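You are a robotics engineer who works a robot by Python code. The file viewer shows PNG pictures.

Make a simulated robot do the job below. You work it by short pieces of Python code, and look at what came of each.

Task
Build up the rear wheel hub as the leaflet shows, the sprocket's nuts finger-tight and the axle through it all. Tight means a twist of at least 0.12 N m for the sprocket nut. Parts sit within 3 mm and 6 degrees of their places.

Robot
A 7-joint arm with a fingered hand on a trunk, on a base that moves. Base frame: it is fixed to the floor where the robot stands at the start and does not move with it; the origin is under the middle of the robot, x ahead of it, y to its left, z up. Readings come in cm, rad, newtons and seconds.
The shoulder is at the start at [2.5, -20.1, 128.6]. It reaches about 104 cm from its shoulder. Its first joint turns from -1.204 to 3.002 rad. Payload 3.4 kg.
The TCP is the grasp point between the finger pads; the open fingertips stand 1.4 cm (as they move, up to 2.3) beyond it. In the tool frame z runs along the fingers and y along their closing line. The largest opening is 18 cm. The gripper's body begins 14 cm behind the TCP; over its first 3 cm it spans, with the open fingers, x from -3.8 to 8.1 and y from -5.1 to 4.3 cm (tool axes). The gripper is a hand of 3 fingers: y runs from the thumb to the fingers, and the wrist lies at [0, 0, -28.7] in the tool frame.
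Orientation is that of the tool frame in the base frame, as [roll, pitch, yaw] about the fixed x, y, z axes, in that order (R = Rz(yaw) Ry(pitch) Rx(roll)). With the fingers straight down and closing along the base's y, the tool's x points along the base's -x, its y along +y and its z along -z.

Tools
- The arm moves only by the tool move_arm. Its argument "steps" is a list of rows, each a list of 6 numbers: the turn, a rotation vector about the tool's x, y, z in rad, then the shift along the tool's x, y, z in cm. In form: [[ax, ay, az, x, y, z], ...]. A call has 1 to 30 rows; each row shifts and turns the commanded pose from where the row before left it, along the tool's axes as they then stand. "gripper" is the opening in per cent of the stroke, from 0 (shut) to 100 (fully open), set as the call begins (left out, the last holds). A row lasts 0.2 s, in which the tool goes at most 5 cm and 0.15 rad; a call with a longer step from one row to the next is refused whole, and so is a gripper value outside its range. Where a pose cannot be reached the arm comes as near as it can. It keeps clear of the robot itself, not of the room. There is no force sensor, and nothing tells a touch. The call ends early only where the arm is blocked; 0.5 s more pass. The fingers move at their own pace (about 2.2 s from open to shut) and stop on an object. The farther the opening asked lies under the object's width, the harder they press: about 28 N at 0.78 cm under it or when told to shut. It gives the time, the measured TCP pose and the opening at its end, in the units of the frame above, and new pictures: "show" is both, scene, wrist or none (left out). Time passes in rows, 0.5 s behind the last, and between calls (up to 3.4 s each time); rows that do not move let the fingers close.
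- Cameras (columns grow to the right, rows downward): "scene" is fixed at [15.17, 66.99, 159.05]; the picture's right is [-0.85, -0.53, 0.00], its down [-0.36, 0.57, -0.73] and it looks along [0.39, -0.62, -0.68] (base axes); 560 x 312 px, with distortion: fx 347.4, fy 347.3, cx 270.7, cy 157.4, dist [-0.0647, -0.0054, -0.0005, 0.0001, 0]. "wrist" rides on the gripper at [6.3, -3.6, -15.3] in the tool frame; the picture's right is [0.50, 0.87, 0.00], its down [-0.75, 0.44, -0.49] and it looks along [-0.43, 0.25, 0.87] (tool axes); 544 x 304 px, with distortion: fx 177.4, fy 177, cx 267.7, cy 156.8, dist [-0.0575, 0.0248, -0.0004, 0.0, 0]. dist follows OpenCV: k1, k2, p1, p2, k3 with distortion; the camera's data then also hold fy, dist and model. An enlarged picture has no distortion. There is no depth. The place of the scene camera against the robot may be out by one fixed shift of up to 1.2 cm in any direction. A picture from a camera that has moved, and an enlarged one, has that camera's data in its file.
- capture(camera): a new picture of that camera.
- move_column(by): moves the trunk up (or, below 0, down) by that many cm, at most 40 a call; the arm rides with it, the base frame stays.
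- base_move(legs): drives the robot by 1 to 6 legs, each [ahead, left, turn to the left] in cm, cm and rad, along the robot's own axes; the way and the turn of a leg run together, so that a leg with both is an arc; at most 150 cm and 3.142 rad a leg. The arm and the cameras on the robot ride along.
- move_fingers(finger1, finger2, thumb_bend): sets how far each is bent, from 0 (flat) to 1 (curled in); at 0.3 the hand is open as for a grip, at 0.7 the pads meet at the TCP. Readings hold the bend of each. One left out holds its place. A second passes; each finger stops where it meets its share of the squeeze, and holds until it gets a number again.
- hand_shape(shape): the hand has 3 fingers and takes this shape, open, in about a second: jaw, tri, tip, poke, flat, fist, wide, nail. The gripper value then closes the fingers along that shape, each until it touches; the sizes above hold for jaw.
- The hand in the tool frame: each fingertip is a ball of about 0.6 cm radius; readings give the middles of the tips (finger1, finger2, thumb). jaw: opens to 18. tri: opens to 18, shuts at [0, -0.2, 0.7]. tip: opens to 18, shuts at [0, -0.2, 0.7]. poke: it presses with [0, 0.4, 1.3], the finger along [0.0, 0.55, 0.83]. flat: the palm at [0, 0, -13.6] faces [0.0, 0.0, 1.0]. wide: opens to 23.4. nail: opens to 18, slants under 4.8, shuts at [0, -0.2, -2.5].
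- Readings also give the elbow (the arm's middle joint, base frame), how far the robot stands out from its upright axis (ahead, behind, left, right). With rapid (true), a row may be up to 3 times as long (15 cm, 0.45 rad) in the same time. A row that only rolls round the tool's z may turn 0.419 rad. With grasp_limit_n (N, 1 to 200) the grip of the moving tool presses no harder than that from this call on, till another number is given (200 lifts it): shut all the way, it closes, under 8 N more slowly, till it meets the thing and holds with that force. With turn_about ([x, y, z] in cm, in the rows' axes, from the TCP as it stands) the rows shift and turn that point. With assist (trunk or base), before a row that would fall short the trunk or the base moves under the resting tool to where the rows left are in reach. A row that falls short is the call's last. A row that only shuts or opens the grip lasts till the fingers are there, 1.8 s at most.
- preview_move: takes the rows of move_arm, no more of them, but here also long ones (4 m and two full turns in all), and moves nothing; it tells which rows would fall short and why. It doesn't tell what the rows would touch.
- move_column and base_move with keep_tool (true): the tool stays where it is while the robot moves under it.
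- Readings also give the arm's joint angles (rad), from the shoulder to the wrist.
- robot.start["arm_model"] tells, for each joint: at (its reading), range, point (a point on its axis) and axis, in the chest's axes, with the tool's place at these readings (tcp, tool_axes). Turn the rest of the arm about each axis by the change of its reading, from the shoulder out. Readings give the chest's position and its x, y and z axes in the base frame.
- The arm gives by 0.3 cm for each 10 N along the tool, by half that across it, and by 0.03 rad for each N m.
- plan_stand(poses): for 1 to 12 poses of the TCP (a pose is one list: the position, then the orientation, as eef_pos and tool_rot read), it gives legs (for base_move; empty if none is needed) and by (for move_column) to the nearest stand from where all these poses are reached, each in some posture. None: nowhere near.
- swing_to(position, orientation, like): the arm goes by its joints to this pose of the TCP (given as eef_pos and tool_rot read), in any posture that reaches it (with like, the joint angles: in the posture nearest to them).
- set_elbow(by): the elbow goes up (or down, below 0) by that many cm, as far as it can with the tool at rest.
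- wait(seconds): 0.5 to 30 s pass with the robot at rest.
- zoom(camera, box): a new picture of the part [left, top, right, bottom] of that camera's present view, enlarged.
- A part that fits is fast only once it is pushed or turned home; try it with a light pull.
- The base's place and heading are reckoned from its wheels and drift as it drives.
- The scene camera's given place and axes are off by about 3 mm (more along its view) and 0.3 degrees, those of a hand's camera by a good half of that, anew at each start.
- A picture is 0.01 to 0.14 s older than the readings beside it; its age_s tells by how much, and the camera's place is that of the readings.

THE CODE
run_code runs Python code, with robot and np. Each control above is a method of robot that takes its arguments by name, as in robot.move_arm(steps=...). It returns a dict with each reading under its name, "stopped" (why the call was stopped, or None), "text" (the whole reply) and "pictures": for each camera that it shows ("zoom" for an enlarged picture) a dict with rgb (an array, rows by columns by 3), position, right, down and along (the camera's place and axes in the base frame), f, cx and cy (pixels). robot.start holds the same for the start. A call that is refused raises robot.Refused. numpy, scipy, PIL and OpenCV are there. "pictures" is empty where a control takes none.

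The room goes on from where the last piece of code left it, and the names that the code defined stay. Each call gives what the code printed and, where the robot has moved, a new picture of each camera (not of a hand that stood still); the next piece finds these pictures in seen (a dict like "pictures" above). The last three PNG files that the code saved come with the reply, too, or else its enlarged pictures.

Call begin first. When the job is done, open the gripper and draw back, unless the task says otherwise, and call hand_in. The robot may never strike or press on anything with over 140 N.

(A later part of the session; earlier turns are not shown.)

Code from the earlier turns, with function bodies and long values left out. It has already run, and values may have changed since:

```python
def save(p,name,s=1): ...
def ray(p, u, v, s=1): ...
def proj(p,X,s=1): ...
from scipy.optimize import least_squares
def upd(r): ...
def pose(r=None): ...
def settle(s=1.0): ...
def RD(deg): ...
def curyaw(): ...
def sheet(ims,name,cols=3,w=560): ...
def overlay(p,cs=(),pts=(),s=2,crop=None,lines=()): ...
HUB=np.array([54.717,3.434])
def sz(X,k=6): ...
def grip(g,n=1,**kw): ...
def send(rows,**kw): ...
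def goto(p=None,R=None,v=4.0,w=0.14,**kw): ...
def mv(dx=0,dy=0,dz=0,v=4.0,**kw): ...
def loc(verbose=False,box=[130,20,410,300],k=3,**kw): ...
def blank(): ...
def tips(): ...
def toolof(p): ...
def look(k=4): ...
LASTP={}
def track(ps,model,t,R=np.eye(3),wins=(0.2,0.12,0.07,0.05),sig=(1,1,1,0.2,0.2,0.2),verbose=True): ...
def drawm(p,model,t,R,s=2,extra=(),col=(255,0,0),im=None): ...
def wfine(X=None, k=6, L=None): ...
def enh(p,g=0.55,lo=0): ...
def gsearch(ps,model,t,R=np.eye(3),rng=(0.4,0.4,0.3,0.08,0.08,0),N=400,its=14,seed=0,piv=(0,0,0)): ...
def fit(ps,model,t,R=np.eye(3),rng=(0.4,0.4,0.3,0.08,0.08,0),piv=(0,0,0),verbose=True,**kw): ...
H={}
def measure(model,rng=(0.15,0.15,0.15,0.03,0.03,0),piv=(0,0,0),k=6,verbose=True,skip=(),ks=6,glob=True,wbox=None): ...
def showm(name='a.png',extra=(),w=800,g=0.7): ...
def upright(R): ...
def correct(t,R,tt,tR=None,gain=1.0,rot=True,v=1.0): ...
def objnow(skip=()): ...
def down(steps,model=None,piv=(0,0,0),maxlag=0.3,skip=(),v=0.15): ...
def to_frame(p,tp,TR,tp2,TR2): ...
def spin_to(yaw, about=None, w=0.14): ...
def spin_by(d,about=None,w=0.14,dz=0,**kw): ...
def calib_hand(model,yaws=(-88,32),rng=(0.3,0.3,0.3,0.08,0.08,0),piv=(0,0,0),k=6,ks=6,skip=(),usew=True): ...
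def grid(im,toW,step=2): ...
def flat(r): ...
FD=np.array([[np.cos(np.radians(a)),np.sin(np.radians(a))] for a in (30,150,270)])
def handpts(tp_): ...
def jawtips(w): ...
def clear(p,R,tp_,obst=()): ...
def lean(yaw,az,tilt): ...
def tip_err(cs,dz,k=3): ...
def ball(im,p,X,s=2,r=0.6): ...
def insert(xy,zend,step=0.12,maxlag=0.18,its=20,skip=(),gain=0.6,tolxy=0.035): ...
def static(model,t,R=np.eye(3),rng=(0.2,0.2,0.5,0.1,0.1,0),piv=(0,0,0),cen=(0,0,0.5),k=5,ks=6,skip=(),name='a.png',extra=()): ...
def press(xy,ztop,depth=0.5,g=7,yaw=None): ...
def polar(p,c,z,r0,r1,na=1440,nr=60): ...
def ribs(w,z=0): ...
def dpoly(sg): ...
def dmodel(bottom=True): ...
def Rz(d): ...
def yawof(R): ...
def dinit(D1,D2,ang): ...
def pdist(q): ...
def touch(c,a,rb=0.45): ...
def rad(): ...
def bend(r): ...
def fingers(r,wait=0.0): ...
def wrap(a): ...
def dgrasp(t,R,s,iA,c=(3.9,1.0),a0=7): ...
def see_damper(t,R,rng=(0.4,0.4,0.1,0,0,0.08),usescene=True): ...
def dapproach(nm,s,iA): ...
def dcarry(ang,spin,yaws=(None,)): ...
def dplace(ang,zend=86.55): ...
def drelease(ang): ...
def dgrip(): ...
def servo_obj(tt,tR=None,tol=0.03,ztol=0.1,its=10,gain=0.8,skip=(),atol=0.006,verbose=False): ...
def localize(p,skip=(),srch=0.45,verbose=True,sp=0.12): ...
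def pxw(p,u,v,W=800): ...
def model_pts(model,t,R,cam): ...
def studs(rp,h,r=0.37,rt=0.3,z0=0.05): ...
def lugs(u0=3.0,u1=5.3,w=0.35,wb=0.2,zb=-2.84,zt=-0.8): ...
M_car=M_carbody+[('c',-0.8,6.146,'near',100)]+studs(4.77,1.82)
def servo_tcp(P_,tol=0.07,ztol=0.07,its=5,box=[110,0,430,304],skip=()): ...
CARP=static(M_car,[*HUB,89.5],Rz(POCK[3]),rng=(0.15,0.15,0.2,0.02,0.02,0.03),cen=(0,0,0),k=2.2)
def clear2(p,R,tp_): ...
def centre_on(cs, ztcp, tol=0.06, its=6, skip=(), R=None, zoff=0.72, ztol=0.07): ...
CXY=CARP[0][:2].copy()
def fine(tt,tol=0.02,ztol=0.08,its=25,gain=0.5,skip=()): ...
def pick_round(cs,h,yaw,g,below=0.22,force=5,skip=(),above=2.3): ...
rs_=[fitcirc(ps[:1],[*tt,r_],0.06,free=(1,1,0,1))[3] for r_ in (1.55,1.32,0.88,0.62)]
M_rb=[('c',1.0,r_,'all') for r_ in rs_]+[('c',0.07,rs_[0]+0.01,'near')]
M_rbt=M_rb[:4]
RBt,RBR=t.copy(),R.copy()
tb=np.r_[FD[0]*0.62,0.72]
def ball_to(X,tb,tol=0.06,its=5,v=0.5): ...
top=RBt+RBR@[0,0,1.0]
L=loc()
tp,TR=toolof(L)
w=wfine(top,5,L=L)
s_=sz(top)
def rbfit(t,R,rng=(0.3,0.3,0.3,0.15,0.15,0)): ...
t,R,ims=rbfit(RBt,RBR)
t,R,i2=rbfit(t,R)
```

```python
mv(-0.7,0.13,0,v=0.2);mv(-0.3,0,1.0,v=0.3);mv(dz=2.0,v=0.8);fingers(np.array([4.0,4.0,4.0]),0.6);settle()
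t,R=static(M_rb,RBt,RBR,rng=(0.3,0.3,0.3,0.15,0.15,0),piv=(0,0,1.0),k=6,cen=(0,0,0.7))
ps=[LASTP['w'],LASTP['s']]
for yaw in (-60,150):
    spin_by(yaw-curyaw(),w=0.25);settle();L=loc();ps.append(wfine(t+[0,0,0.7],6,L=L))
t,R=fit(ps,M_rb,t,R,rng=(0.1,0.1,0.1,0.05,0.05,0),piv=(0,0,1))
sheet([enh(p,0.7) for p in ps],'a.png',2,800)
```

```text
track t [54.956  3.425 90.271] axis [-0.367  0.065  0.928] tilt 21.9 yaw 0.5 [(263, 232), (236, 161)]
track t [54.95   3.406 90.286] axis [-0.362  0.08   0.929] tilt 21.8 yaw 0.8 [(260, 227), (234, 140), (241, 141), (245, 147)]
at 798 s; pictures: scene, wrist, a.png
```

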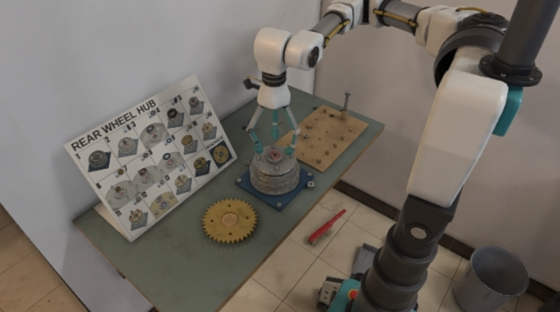

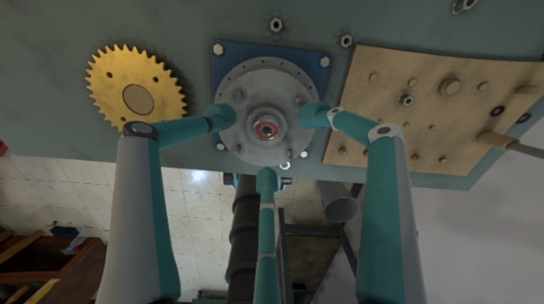

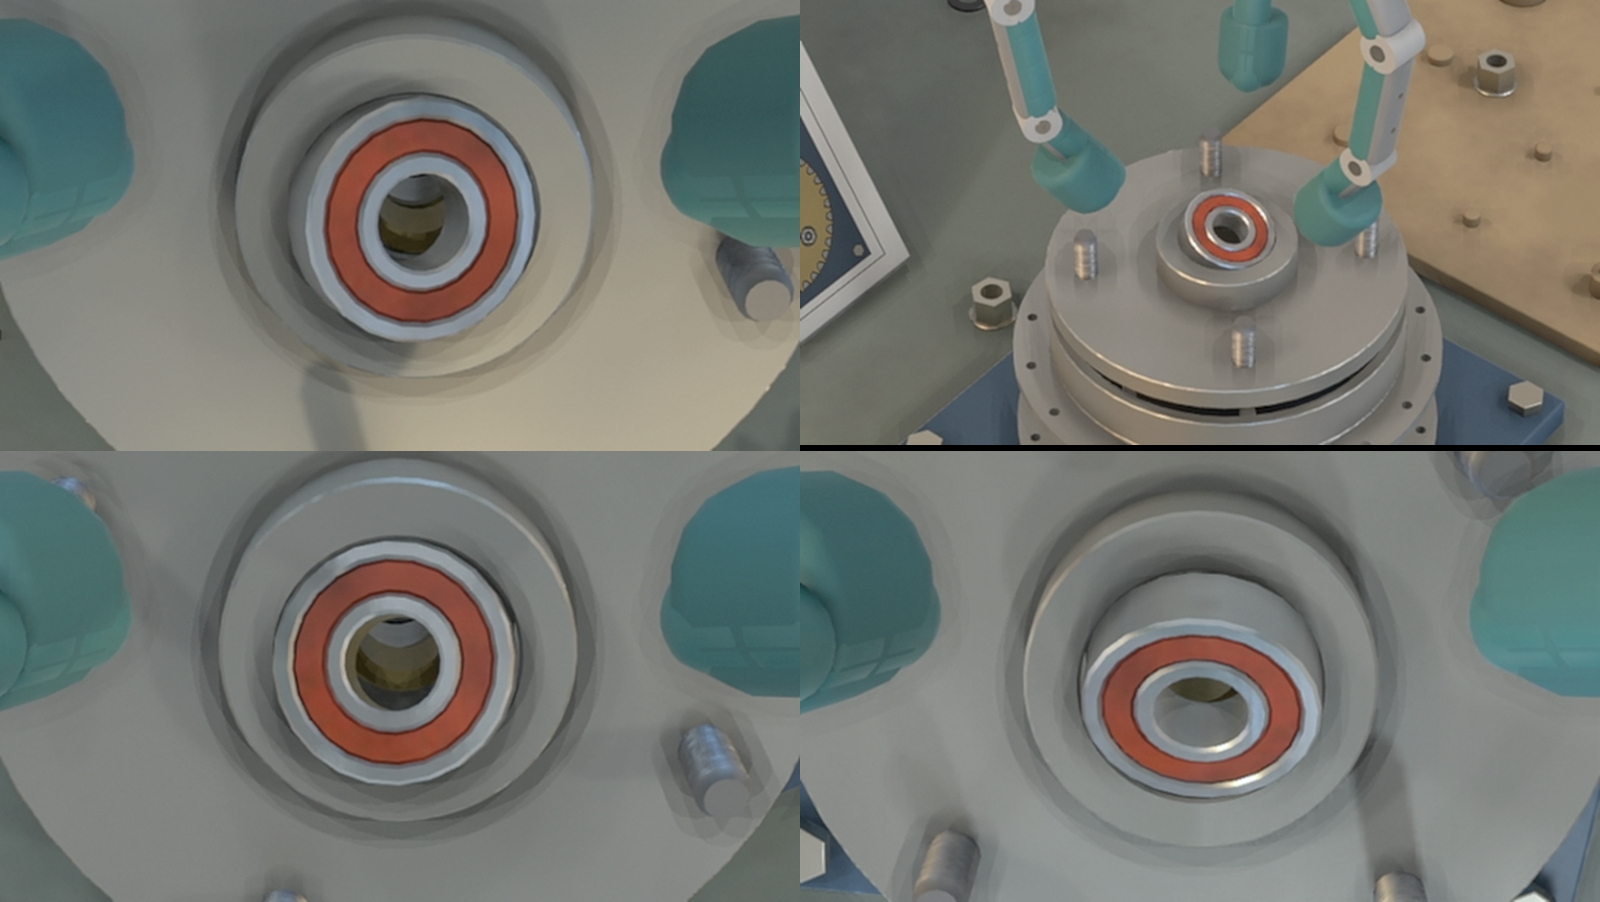

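```python
RBt,RBR=t.copy(),R.copy();top=RBt+RBR[:,2];eh=-RBR[:,2]*[1,1,0];eh/=np.linalg.norm(eh);az=np.degrees(np.arctan2(eh[1],eh[0]));psi=az+180-150;print(top,az,psi)
spin_by(psi-curyaw(),w=0.25);goto(None,RD(psi));grip_lim=robot.move_arm(steps=[[0]*6],grasp_limit_n=12)
fingers(np.array([0.85,2.35,2.35]),1.0);fingers(np.array([0.85,2.35,2.35]),0.5);print(rad())
c=top+0.8*eh;c[2]=91.37
ball_to(c+[0,0,1.3],np.array([0,0,0.72]),0.08);L=ball_to(c,np.array([0,0,0.72]),0.06,5,v=0.3);print(rad(),tips()[:,2])
def dbg(t,R,model,L=None):
    L=L or loc();tp,TR=toolof(L);w=wfine(t+[0,0,0.8],5,L=L);s_=sz(t+[0,0,0.8]);ims=[]
    for p in (w,s_):
        im=drawm(enh(p,0.7),model,t,R)
        for x_ in tips(): ball(im,p,tp+TR@x_)
        ims.append(im)
    return ims
ims=dbg(RBt,RBR,M_rbt,L)
fingers(np.array([0.7,1.85,1.85]),0.3);print(rad());fingers(np.array([0.1,1.15,1.15]),0.6);print(rad(),tips()[:,2]);ims+=dbg(RBt,RBR,M_rbt)
sheet(ims,'a.png',2,750)
```

```text
[54.588  3.486 91.215] -12.44386408201135 17.556135917988655
[0.95 2.49 2.5 ]
  ball err [-0.007 -0.02   0.051]
  ball err [ 0.003  0.001 -0.057]
[0.95 2.49 2.5 ] [0.76 0.75 0.72]
Traceback (most recent call last):
  File "code93", line 15, in <module>
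    fingers(np.array([0.7,1.85,1.85]),0.3);print(rad());fingers(np.array([0.1,1.15,1.15]),0.6);print(rad(),tips()[:,2]);ims+=dbg(RBt,RBR,M_rbt)
    ~~~~~~~^^^^^^^^^^^^^^^^^^^^^^^^^^^^^^^
  File "code57", line 6, in fingers
    if wait: x_=settle(wait)
                ~~~~~~^^^^^^
  File "code15", line 4, in settle
    return upd(robot.wait(seconds=s))
               ~~~~~~~~~~^^^^^^^^^^^
Refused: 0.3 is not a number from 0.5 to 30
at 810 s; pictures: scene, wrist, 3904_zoom.png, 3906_zoom.png, 3907_zoom.png
```

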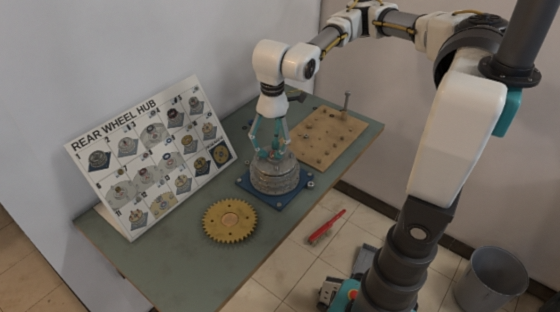

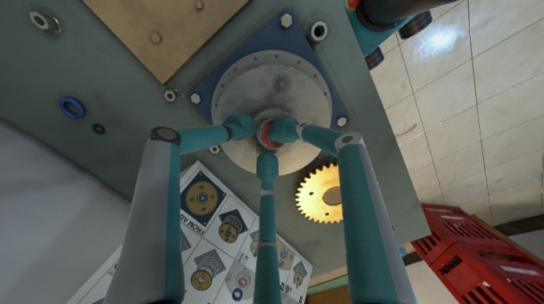

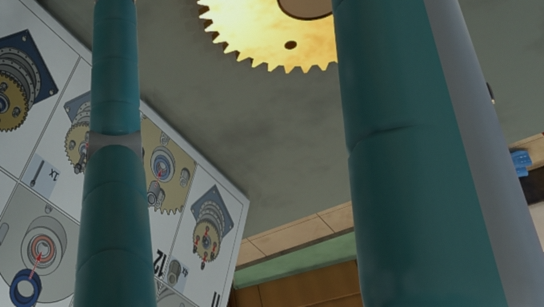

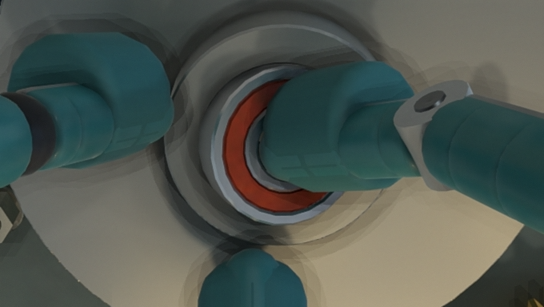

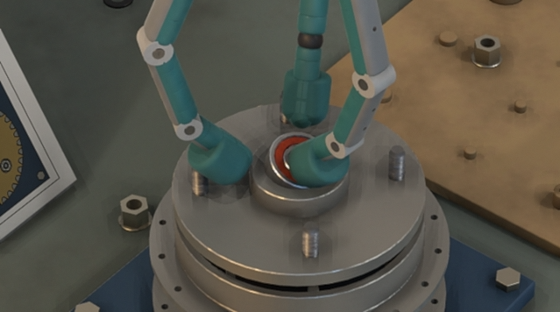

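```python
print(rad());fingers(np.array([0.1,1.1,1.1]),0.6);print(rad(),tips()[:,2]);ims=dbg(RBt,RBR,M_rbt)
mv(-0.1,0.02,0.45,v=0.15);settle();print(rad(),tips()[:,2]);ims+=dbg(RBt+[-0.1,0.02,0.45],RBR,M_rbt)
sheet(ims,'a.png',2,750)
```

```text
[0.95 2.07 2.03]
[0.4  1.97 1.53] [0.52 0.89 0.79]
[0.24 1.71 1.54] [0.38 0.97 0.69]
at 815 s; pictures: scene, wrist, a.png
```

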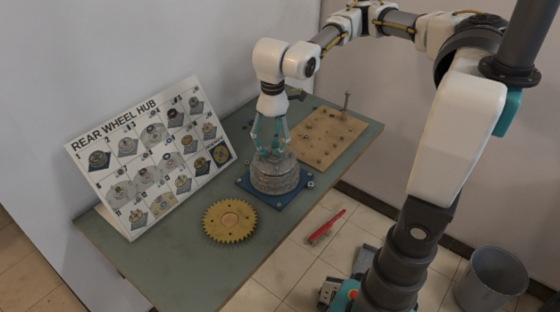

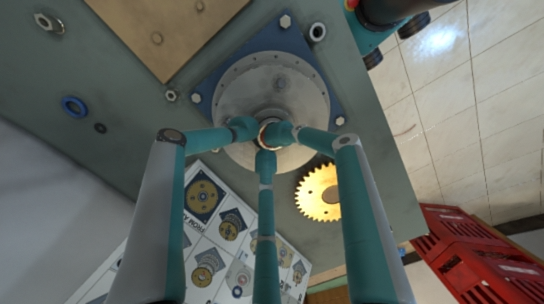

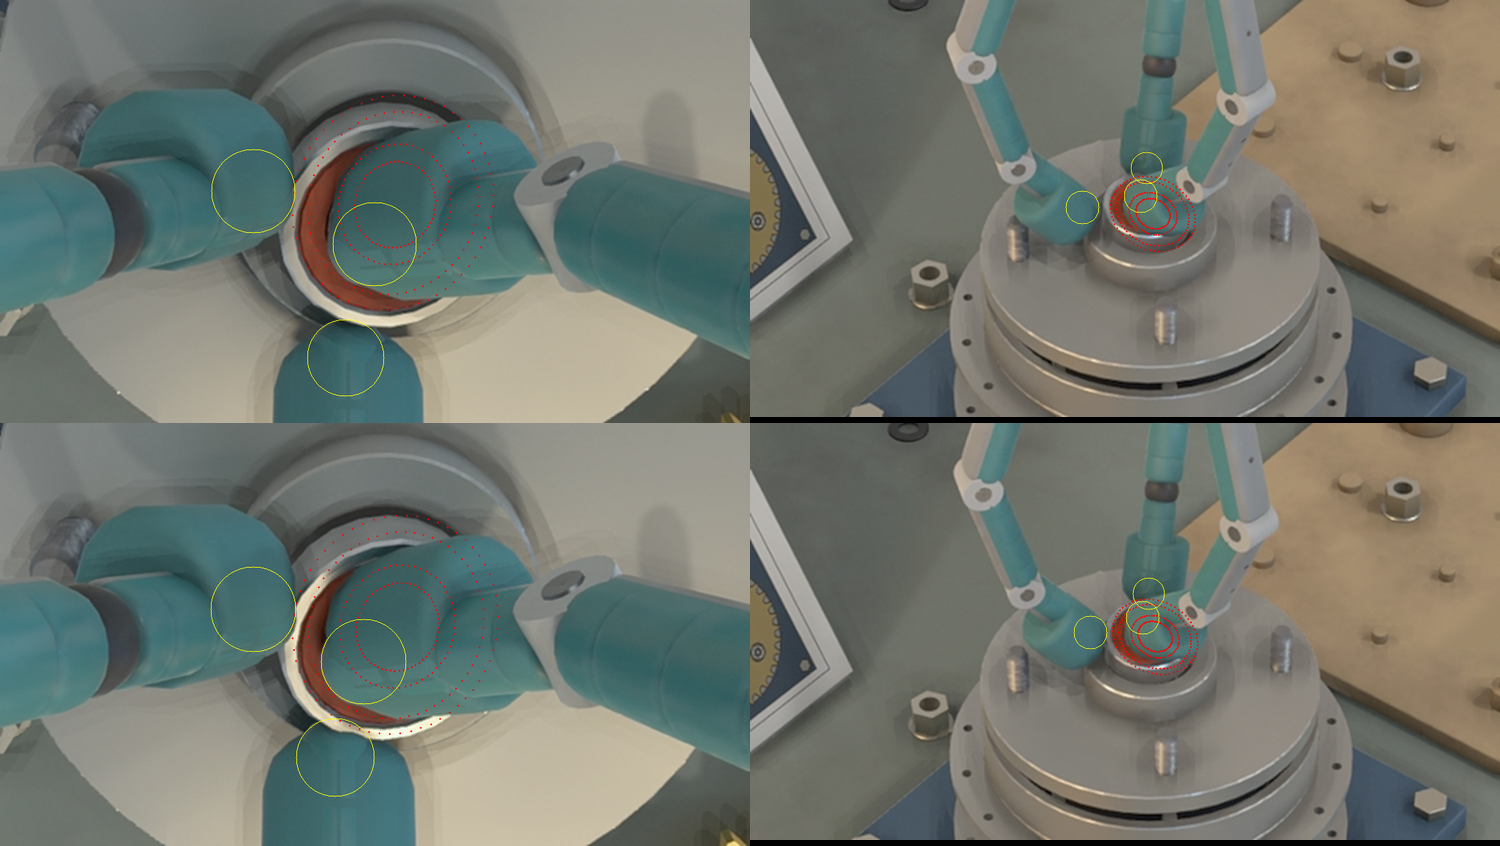

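```python
L=loc();w=wfine([*CXY,91.5],6,L=L);s_=sz([*CXY,91.5])
t,R=fit([w,s_],M_rb,[CXY[0]+0.1,CXY[1],90.8],np.eye(3),rng=(0.5,0.5,0.5,0.25,0.25,0),piv=(0,0,0.8))
tc,Rc=track([w,s_],M_car,*CARP,wins=(0.15,0.08,0.05))
sheet([overlay(enh(w,0.7)),overlay(enh(s_,0.7),s=4,crop=([*CXY,91],300)),drawm(enh(w,0.7),M_rb,t,R),drawm(enh(s_,0.7),M_rb,t,R)],'a.png',2,750)
```

```text
track t [54.626  4.157 90.374] axis [-0.231 -0.217  0.948] tilt 18.5 yaw -1.4 [(48, 29), (116, 36)]
track t [54.716  3.481 89.495] axis [-0.007  0.005  1.   ] tilt 0.5 yaw -6.2 [(68, 57), (345, 180)]
at 815 s; pictures: a.png
```

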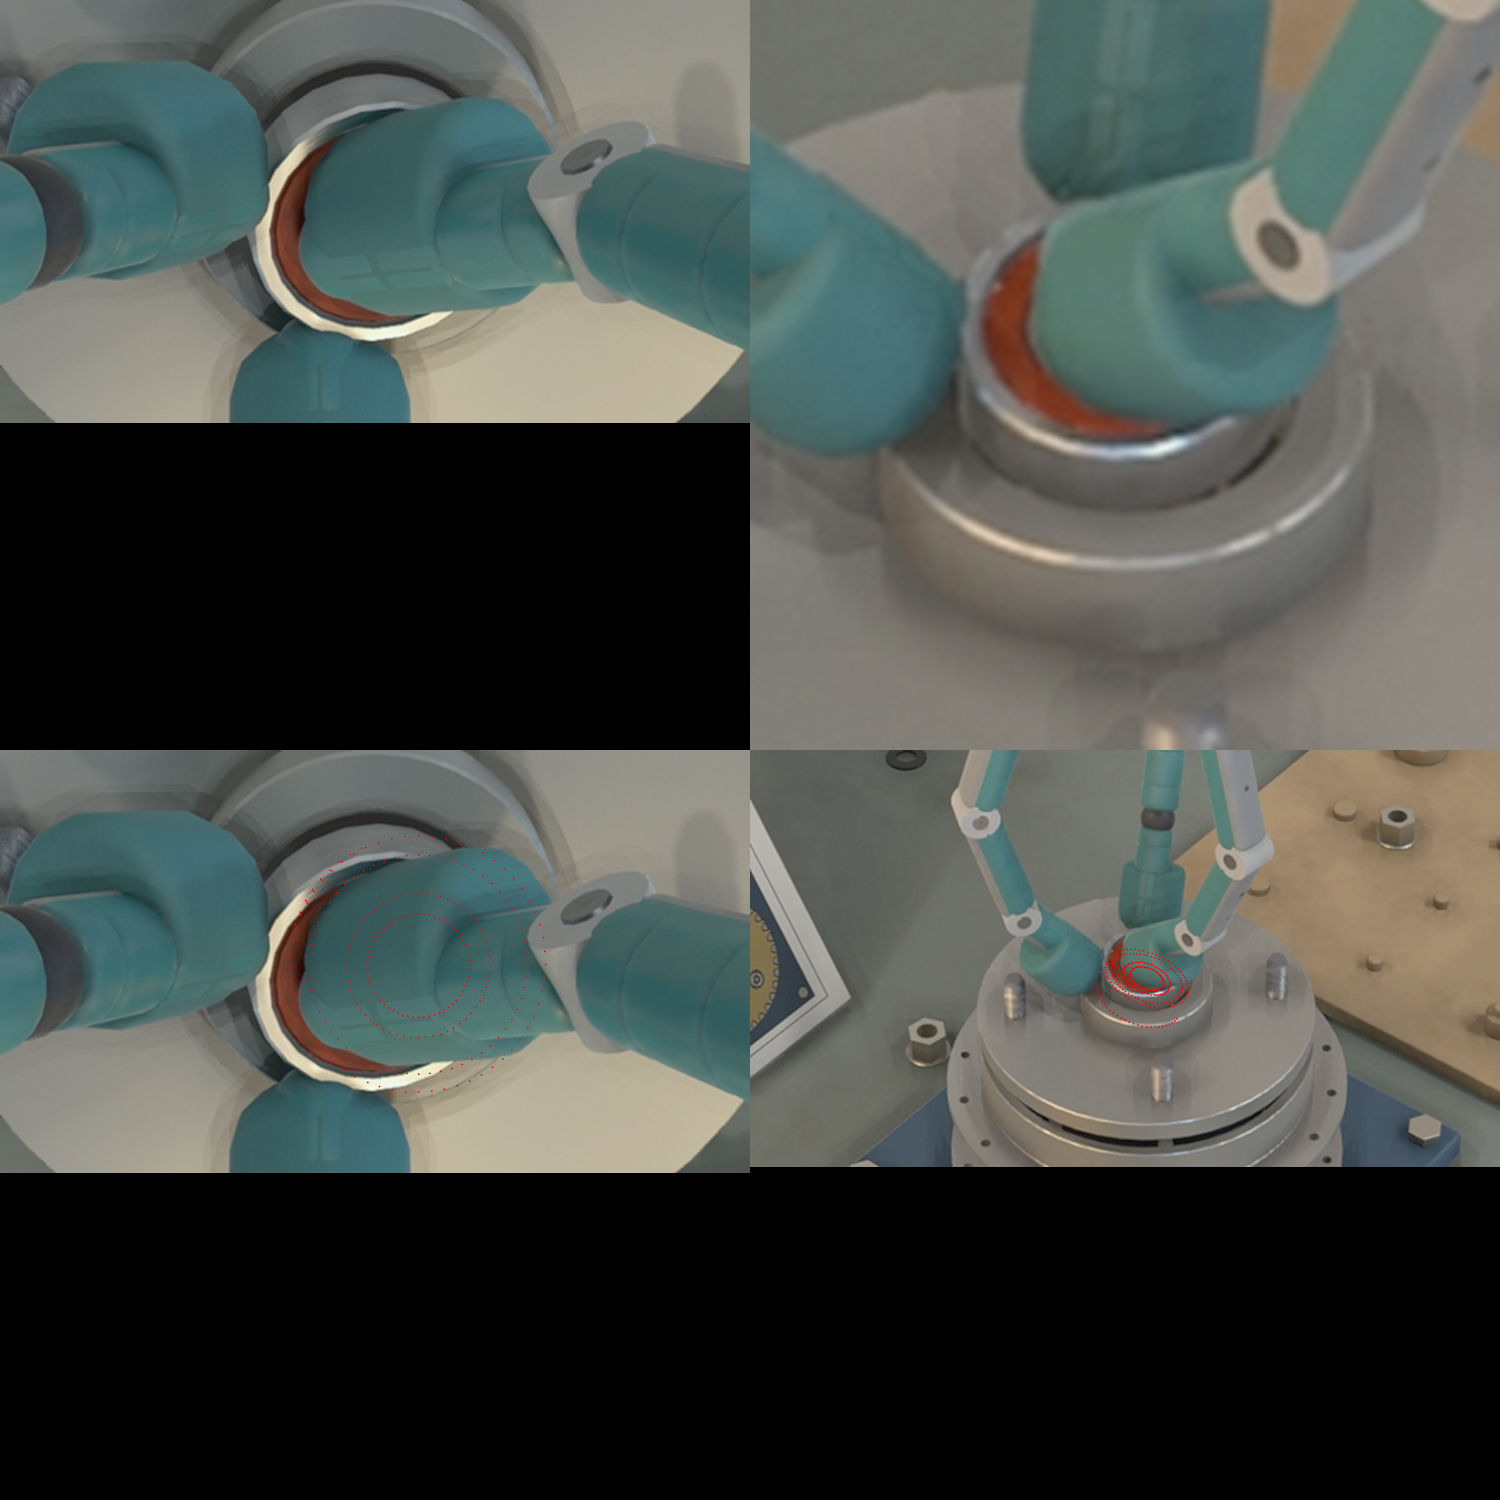

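```python
pw_=[(255,240),(262,190),(300,137),(350,110),(400,102),(270,290),(310,325),(370,340),(430,325)]
k_=544/750;Dw=[ray(w,(u+.5)*k_-.5,(v+.5)*k_-.5) for u,v in pw_]
u0,v0=proj(s_,[*CXY,91],4)
ps_=[(963,310),(985,258),(1030,225),(975,385),(1020,430),(1110,457),(1200,440)]
Ds=[ray(s_,(int(u0)-300+(u-750)*0.8+.5)/4-.5,(int(v0)-300+v*0.8+.5)/4-.5) for u,v in ps_]
def f(y):
    n=np.array([y[3],y[4],1.]);n/=np.linalg.norm(n);r=[]
    for o,d in Dw+Ds:
        X=o+d*((y[:3]-o)@n)/(d@n);r.append(np.linalg.norm(X-y[:3])-1.57)
    return np.r_[r,y[3:]*0.2]
sol=least_squares(f,[54.8,3.5,91.7,0,0]);print(sol.x,np.abs(sol.fun).max())
```

```text
[54.679  3.62  91.742 -0.074  0.151] 0.03691908671524868
at 815 s; pictures: none, as the robot has not moved
```

```python
mv(dz=0.5,v=0.2);settle(0.5);i1=sz([*CXY,91.5]);print(rad(),tips()[:,2])
mv(-0.35,0.72,0,v=0.25);mv(dz=-0.33,v=0.15);settle(0.5);i2=sz([*CXY,91.5]);print(rad(),tips()[:,2])
fingers(np.array([0.75,2.4,2.2]),0.6);print(rad());mv(-0.3,0.05,1.0,v=0.25);mv(dz=1.5,v=0.6);fingers(np.array([3.2]*3),0.6)
t,R=static(M_rb,[CXY[0]-0.3,CXY[1]+0.7,90.7],rng=(0.6,0.6,0.5,0.2,0.2,0),piv=(0,0,1.0),k=5,cen=(0,0,0.7))
sheet([overlay(p,s=3,crop=([*CXY,91],230)) for p in (i1,i2)],'b.png',2,460)
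```

```text
[0.24 1.71 1.54] [0.38 0.97 0.69]
[0.24 1.71 1.54] [0.38 0.97 0.69]
[0.96 2.43 2.15]
track t [54.031  4.168 90.664] axis [-0.009 -0.003  1.   ] tilt 0.6 yaw 0.0 [(259, 232), (253, 145)]
at 825 s; pictures: scene, wrist, a.png, b.png
```

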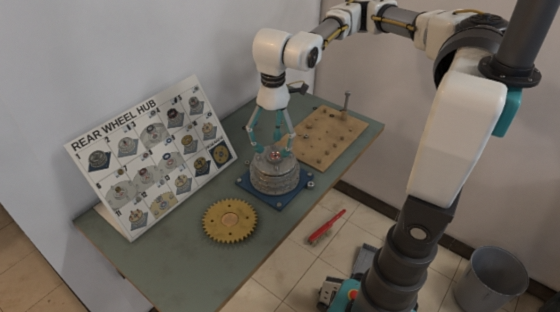

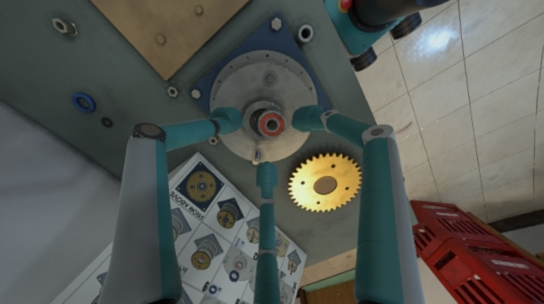

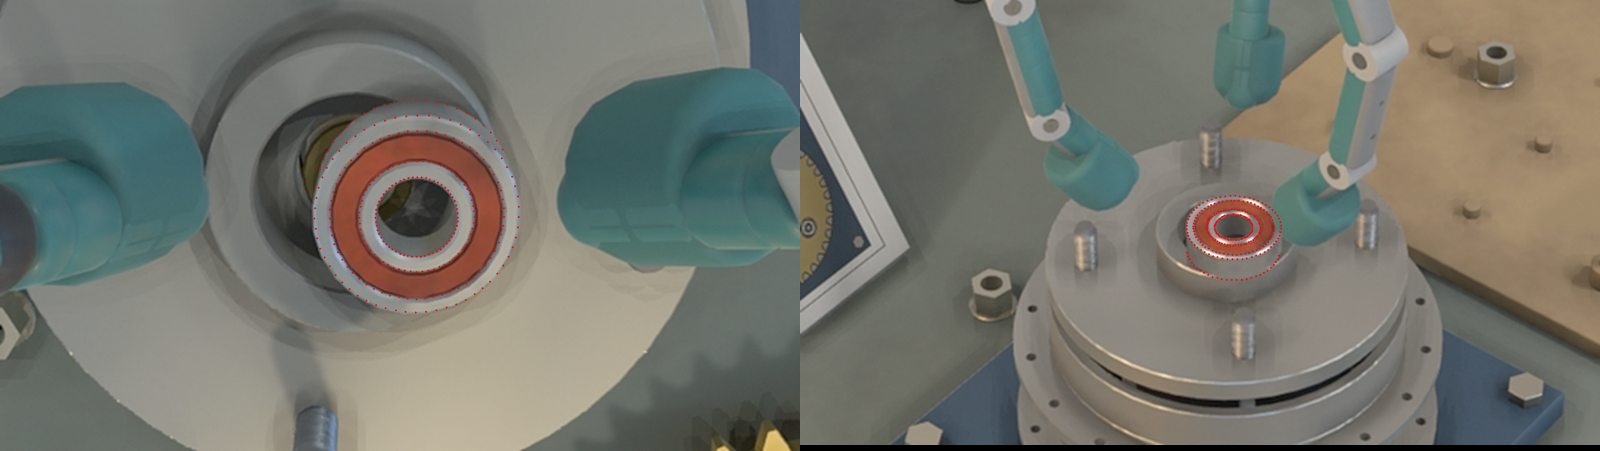

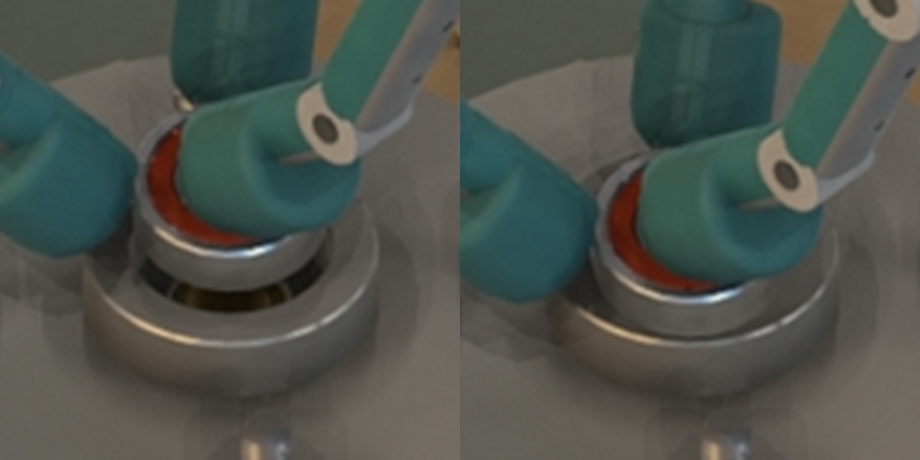

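```python
RBt=t.copy();mv(dz=1.0);upd(robot.hand_shape(shape='tri'));grip(24,grasp_limit_n=4);goto(None,RD(32))
rb=[np.r_[RBt[:2],RBt[2]+1.0,r_] for r_ in rs_]
z=RBt[2]+1.0-0.02+0.72
goto(np.r_[RBt[:2],z+1.5],v=1);rb=centre_on(rb,z+1.5,0.1,3,ztol=0.12);mv(dz=-1.45,v=0.5);rb=centre_on(rb,z,0.05,10,ztol=0.04);tp,TR=toolof(LASTP['L'])
H.update(t=TR.T@(np.r_[rb[0][:2],RBt[2]]-tp),R=TR.T.copy(),cen=(0,0,0.6));print(H['t'])
r=grip(0,grasp_limit_n=4);settle(1.5);print(rad(),tips()[:,2])
t,R=measure(M_rb,piv=(0,0,0.8),k=5,rng=(0.2,0.2,0.1,0.03,0.03,0));print(H['t'])
mv(dz=0.4,v=0.2);settle(2.0)
t,R=measure(M_rb,piv=(0,0,0.8),k=5,rng=(0.15,0.15,0.2,0.05,0.05,0));print(H['t'],rad());showm(extra=[np.r_[CXY,90.69,1.615]])
```

```text
centre 1 err [-0.026  0.059  0.017] score 2.37 n 29 at [54.036  4.153]
  centre 1 err [ 0.025 -0.028  0.036] score 2.43 n 30 at [54.026  4.153]
[-0.014 -0.032  1.665]
[2.08 2.06 1.9 ] [0.74 0.72 0.64]
track t [53.911  4.279 90.712] axis [ 0.017 -0.007  1.   ] tilt 1.1 yaw -0.0 [(235, 212), (215, 151)]
[0.017 0.133 1.61 ]
track t [53.917  4.204 91.075] axis [ 0.006 -0.01   1.   ] tilt 0.7 yaw 0.0 [(237, 208), (214, 126)]
[0.022 0.157 1.624] [2.08 2.03 1.9 ]
at 841 s; pictures: scene, wrist, a.png
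```

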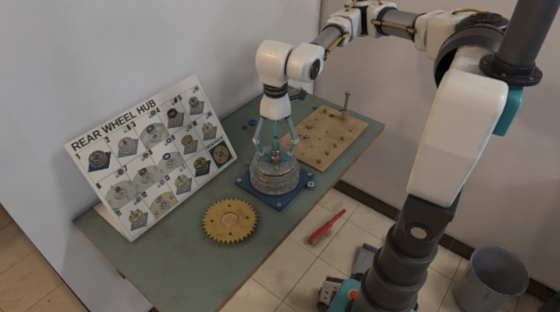

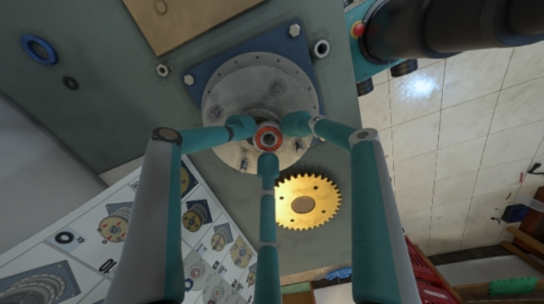

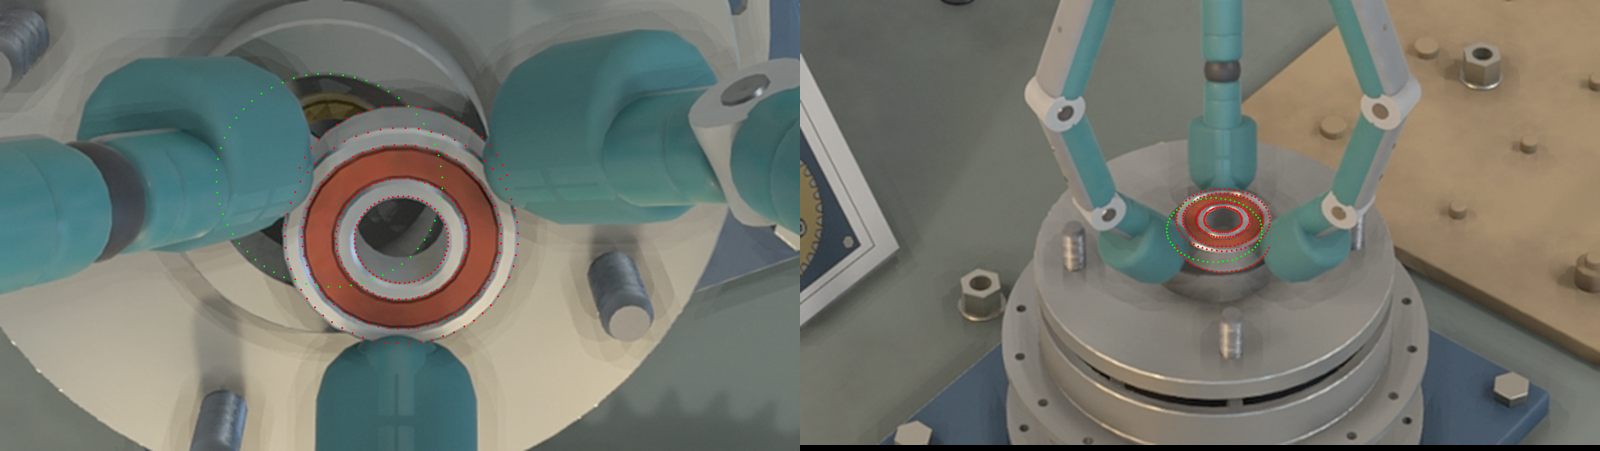

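```python
tc,Rc=track([H['w'],H['s']],M_car,*CARP,wins=(0.08,0.05));CARP=(tc,Rc);CXY=tc[:2].copy()
correct(t,R,[*CXY,90.9],rot=False);ok=fine([*CXY,90.8],0.03,its=14)
ok=insert(CXY,90.5,step=0.1,its=14,maxlag=0.13,tolxy=0.035,gain=0.5);print(ok)
t,R=measure(M_rb,piv=(0,0,0.8),k=5,rng=(0.15,0.15,0.2,0.06,0.06,0));print(H['t'])
tc,Rc=track([H['w'],H['s']],M_car,*CARP,wins=(0.08,0.05));showm(extra=[np.r_[CXY,90.69,1.615]])
```

```text
track t [54.716  3.481 89.524] axis [ 0.001 -0.002  1.   ] tilt 0.1 yaw -6.5 [(213, 158), (326, 147)]
  fine 7 [0.012 0.026 0.049]
  ins 0 obj [54.704  3.455 90.751] exy [0.012 0.026] lag 0.00
  ins 1 obj [54.758  3.432 90.632] exy [-0.042  0.048] lag -0.02
  ins 2 obj [54.669  3.452 90.616] exy [0.047 0.029] lag 0.07
  ins 3 obj [54.786  3.479 90.543] exy [-0.07   0.001] lag 0.09
  ins 4 obj [54.78   3.482 90.544] exy [-0.064 -0.002] lag 0.18
  ins 5 obj [54.725  3.476 90.538] exy [-0.009  0.005] lag 0.17
  ins 6 obj [54.72   3.475 90.539] exy [-0.004  0.006] lag 0.17
  ins 7 obj [54.719  3.473 90.54 ] exy [-0.003  0.007] lag 0.17
  ins 8 obj [54.718  3.471 90.539] exy [-0.002  0.01 ] lag 0.17
  ins 9 obj [54.7    3.466 90.536] exy [0.017 0.015] lag 0.17
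  ins 10 obj [54.7    3.465 90.536] exy [0.016 0.016] lag 0.17
  ins 11 obj [54.701  3.464 90.536] exy [0.016 0.017] lag 0.17
  ins 12 obj [54.723  3.47  90.51 ] exy [-0.007  0.011] lag 0.14
True
track t [54.722  3.482 90.526] axis [ 0.017 -0.014  1.   ] tilt 1.2 yaw 0.0 [(238, 218), (222, 125)]
[0.017 0.167 1.607]
track t [54.717  3.465 89.516] axis [ 0.002 -0.003  1.   ] tilt 0.2 yaw -6.4 [(204, 154), (341, 143)]
at 860 s; pictures: scene, wrist, a.png
```

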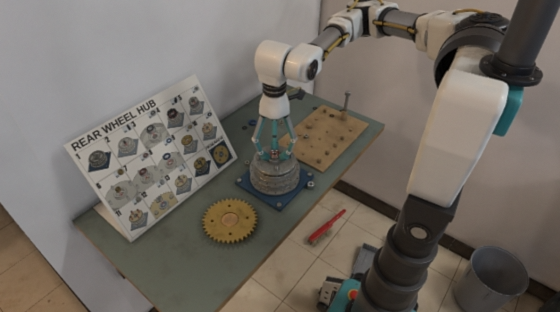

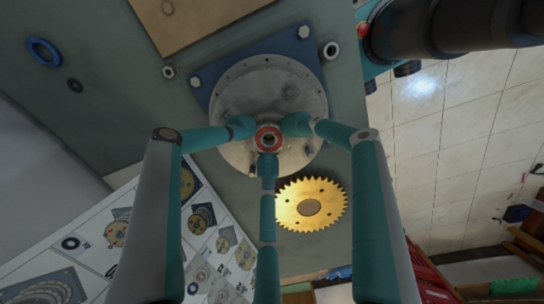

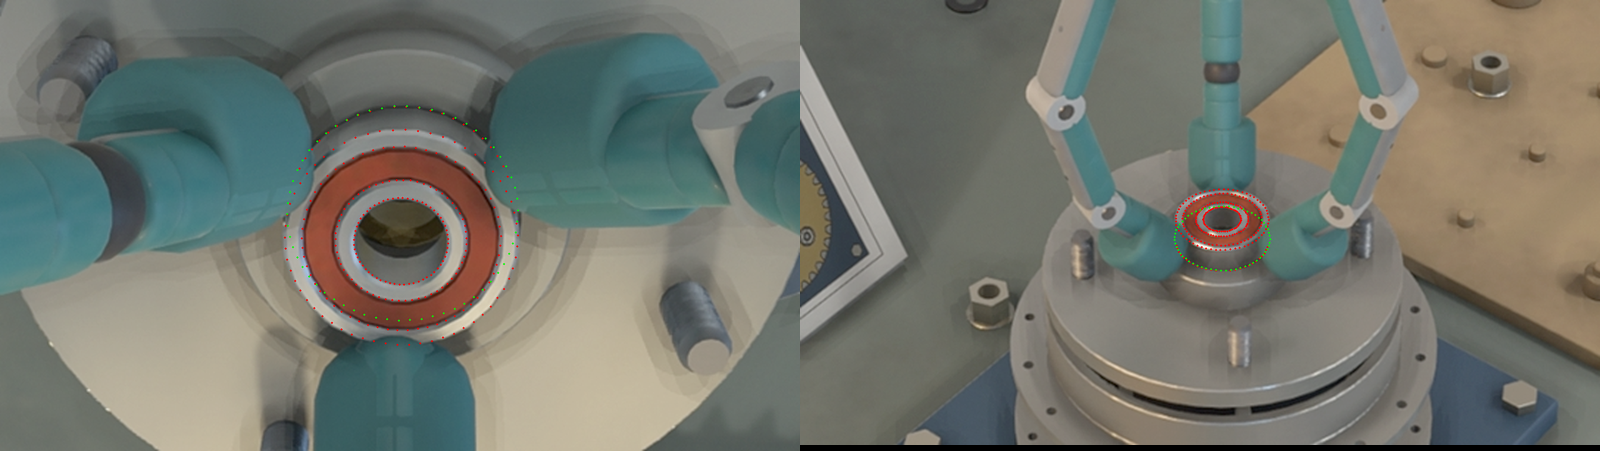

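```python
mv(dz=0.1,v=0.2);r=grip(23);settle(1.0);print(rad());mv(dz=2.5,v=0.6);settle()
t,R=static(M_rbt,[*CXY,89.9],rng=(0.3,0.3,0.7,0.25,0.25,0),piv=(0,0,1.0),k=5)
```

```text
[2.7  2.7  2.69]
track t [54.671  3.498 89.474] axis [0.005 0.009 1.   ] tilt 0.6 yaw -0.0 [(236, 209), (213, 144)]
at 865 s; pictures: scene, wrist, a.png
```

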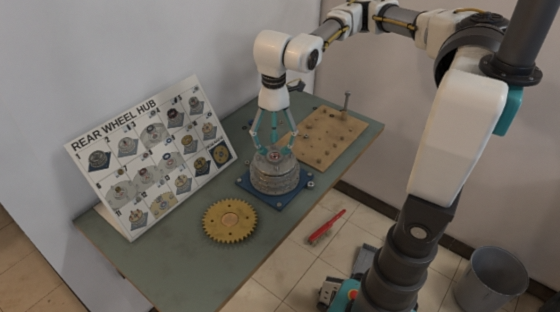

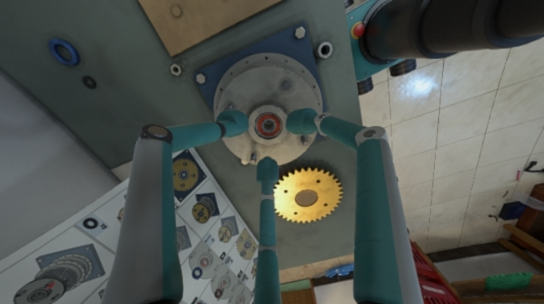

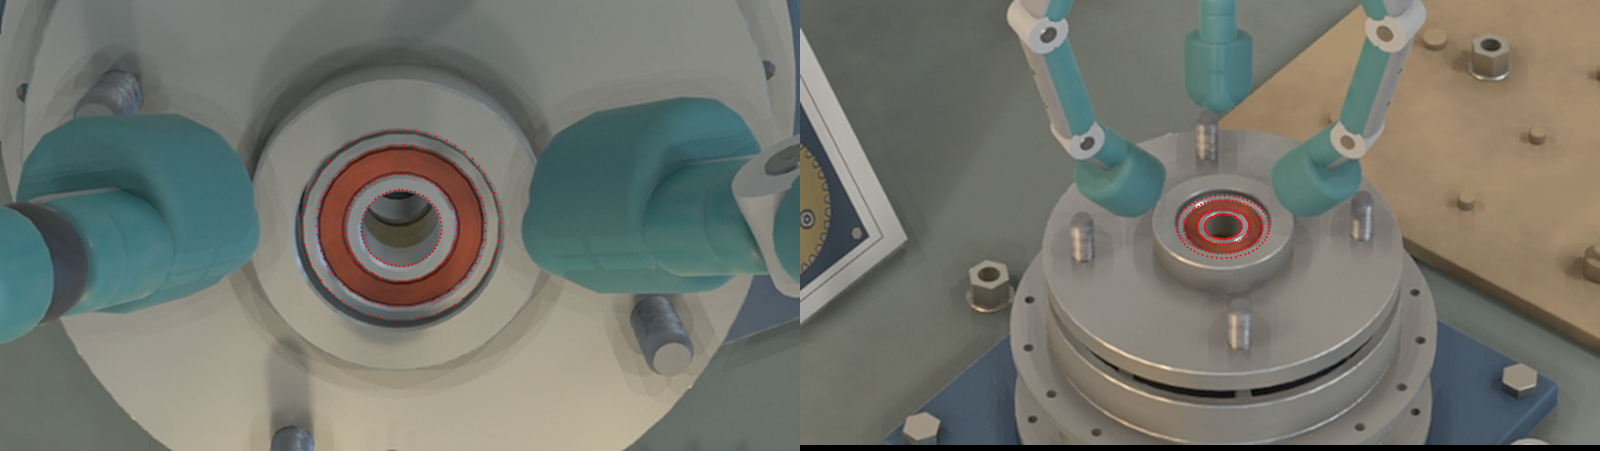

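```python
send([[0]*6],grasp_limit_n=15);press([54.69,3.49],90.47,0.35,g=4.5)
grip(24);mv(dz=1.5);settle();t,R=static(M_rbt,[*CXY,89.5],rng=(0.2,0.2,0.2,0.05,0.05,0),piv=(0,0,1.0),k=5,name=None)
goto([*HUB,97]);goto([72,-12,93],RD(0))
se=[np.r_[77.168,-17.29,80.77,1.55],np.r_[77.168,-17.29,80.77,1.035]]
M_se=[('c',0.64,1.54,'all'),('c',0.64,1.035,'all'),('c',0.04,1.555,'near')]
def centre_touch(cs,zsurf,yaw,g,skip=(),lift=0.03):
    # tips just above the surface
    z=zsurf+1.42
    goto(np.r_[cs[0][:2],z+4],RD(yaw),gripper=g,v=3);goto(np.r_[cs[0][:2],z+1.5],v=1.5)
    cs=centre_on(cs,z+1.5,0.1,3,ztol=0.12,skip=skip);mv(dz=-1.3,v=0.5);return centre_on(cs,z+lift,0.06,8,ztol=0.05,skip=skip)
se=centre_touch(se,80.12,0,24);tp,TR=toolof(LASTP['L'])
H.update(t=TR.T@(np.r_[se[0][:2],80.13]-tp),R=TR.T.copy(),cen=(0,0,0.4));print(H['t'],pose()[0],tips()[:,2])
r=grip(0,grasp_limit_n=4);settle(1.5);print(rad(),tips()[:,2]);i1=look(5)
mv(dz=1.0,v=0.4);settle(1.5);print(rad());i2=look(5);sheet([overlay(LASTP['p'],se),i1,i2,sz(pose()[0]-[0,0,1])],'b.png',2,600)
```

```text
press: tcp [54.74   3.341 91.919] tips end 90.5885413321579 lag 0.4685413321578977 [0.76 0.72 0.69]
track t [54.705  3.484 89.487] axis [ 0.009 -0.002  1.   ] tilt 0.6 yaw -0.0 [(239, 214), (223, 145)]
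  centre 1 err [ 0.076  0.035 -0.015] score 2.23 n 2 at [ 77.183 -17.27 ]
  centre 1 err [-0.038 -0.015 -0.026] score 2.32 n 2 at [ 77.183 -17.27 ]
[ 0.035 -0.012  1.466] [ 77.47 -17.43  81.55] [0.67 0.7  0.77]
[1.68 1.68 1.46] [0.51 0.6  0.67]
[1.68 1.68 1.45]
at 890 s; pictures: scene, wrist, b.png
```

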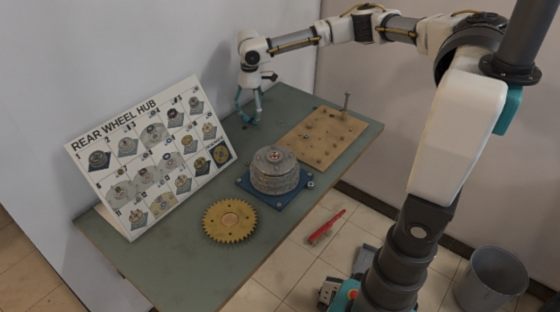

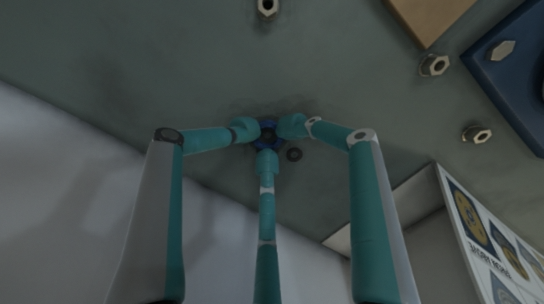

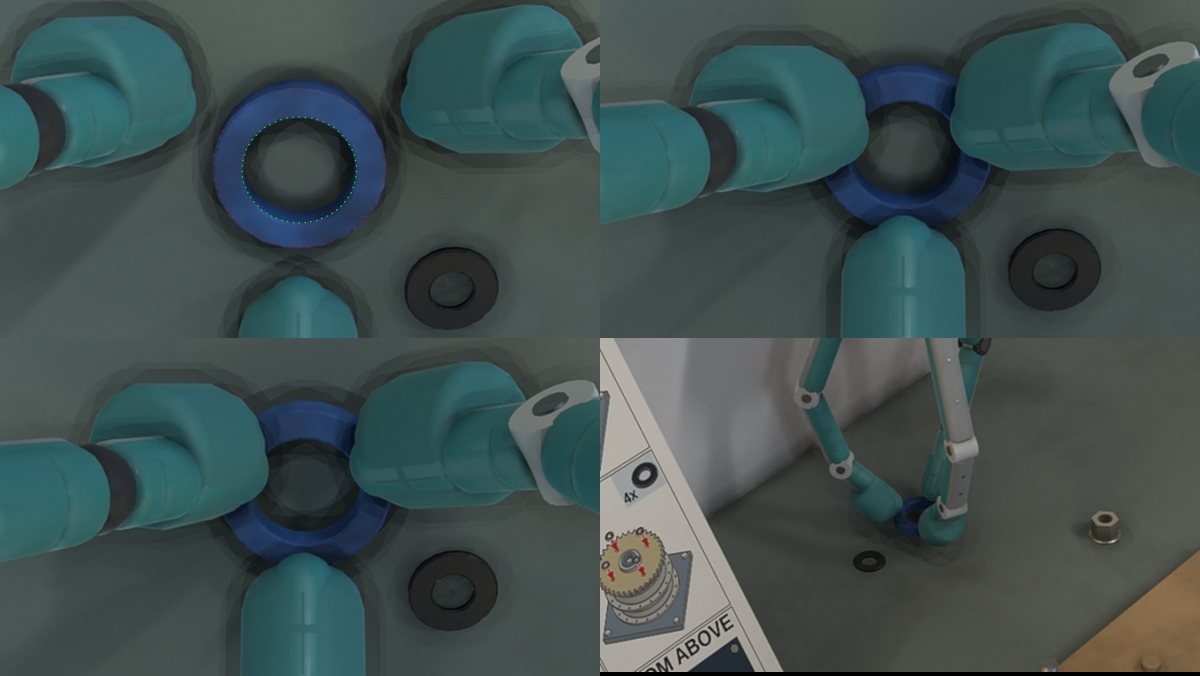

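```python
p=look(6);tp,TR=toolof(p);t,R=fit([p],M_se,tp+TR@H['t'],rng=(0.3,0.3,0.4,0.05,0.05,0));print(TR.T@(t-tp))
mv(dz=-0.9,v=0.3);r=grip(24);settle(0.7);mv(dz=5,v=1.5)
goto([74,-17,92]);r=upd(robot.hand_shape(shape='nail'));print(r['fingertips'])
for g in (26,24,20,16,12):
    r=grip(g);r=settle(0.7);print(g,r['width'],rad(),tips()[:,2])
blank()
```

```text
track t [ 77.301 -17.426  80.751] axis [-0.001  0.002  1.   ] tilt 0.1 yaw -0.0 [(82, 61)]
[0.008 0.011 1.803]
[[8.36, 4.78, 0.7], [-8.33, 4.75, 0.66], [0.04, -9.61, 0.73]]
26 4.75 [3.01 2.97 2.99] [-2.56 -2.57 -2.5 ]
24 4.27 [2.75 2.78 2.82] [-2.48 -2.51 -2.49]
20 3.54 [2.49 2.36 2.38] [-2.49 -2.52 -2.49]
16 2.94 [2.07 2.08 2.  ] [-2.56 -2.56 -2.44]
12 2.23 [1.69 1.75 1.63] [-2.5  -2.43 -2.56]
at 906 s; pictures: scene, wrist, z.png
```

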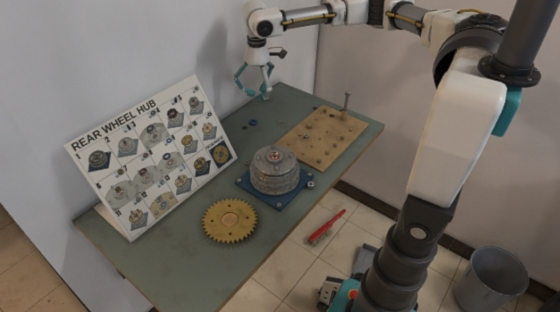

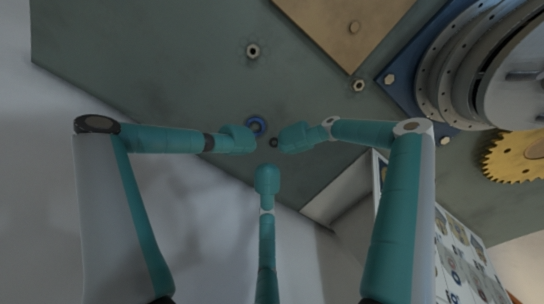

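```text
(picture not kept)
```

```python
grip(16);goto([71,-15,88],RD(24));goto([71,-15,79.6],v=1.5);settle()
for z in (79.2,78.9,78.7,78.5,78.35,78.2,78.05,77.9):
    goto([71,-15,z],v=0.3);r=settle(0.5);L=loc(box=[110,0,430,304]);tp=toolof(L)[0]
    print(z,'read %.2f vis %.2f'%(pose()[0][2],tp[2]),L.get('nloc'),rad(),tips()[:,2])
    if tp[2]-z>0.4: break
s_=sz([71,-15,81]);mv(dz=3,v=1);save(s_,'a.png',2)
```

```text
79.2 read 79.10 vis 79.33 4 [2.11 2.1  2.02] [-2.57 -2.54 -2.5 ]
78.9 read 78.77 vis 78.95 4 [2.11 2.1  2.02] [-2.57 -2.54 -2.5 ]
78.7 read 78.64 vis 78.80 4 [2.11 2.1  2.02] [-2.57 -2.54 -2.5 ]
78.5 read 78.50 vis 78.62 4 [2.11 2.1  2.02] [-2.57 -2.54 -2.5 ]
78.35 read 78.21 vis 78.46 4 [2.11 2.1  2.02] [-2.57 -2.54 -2.5 ]
78.2 read 78.17 vis 78.41 3 [2.11 2.1  2.02] [-2.57 -2.54 -2.5 ]
78.05 read 78.12 vis 78.36 3 [2.11 2.1  2.14] [-2.57 -2.54 -2.55]
77.9 read 78.12 vis 78.36 3 [2.11 2.1  2.02] [-2.57 -2.54 -2.54]
at 920 s; pictures: scene, wrist, a.png
```

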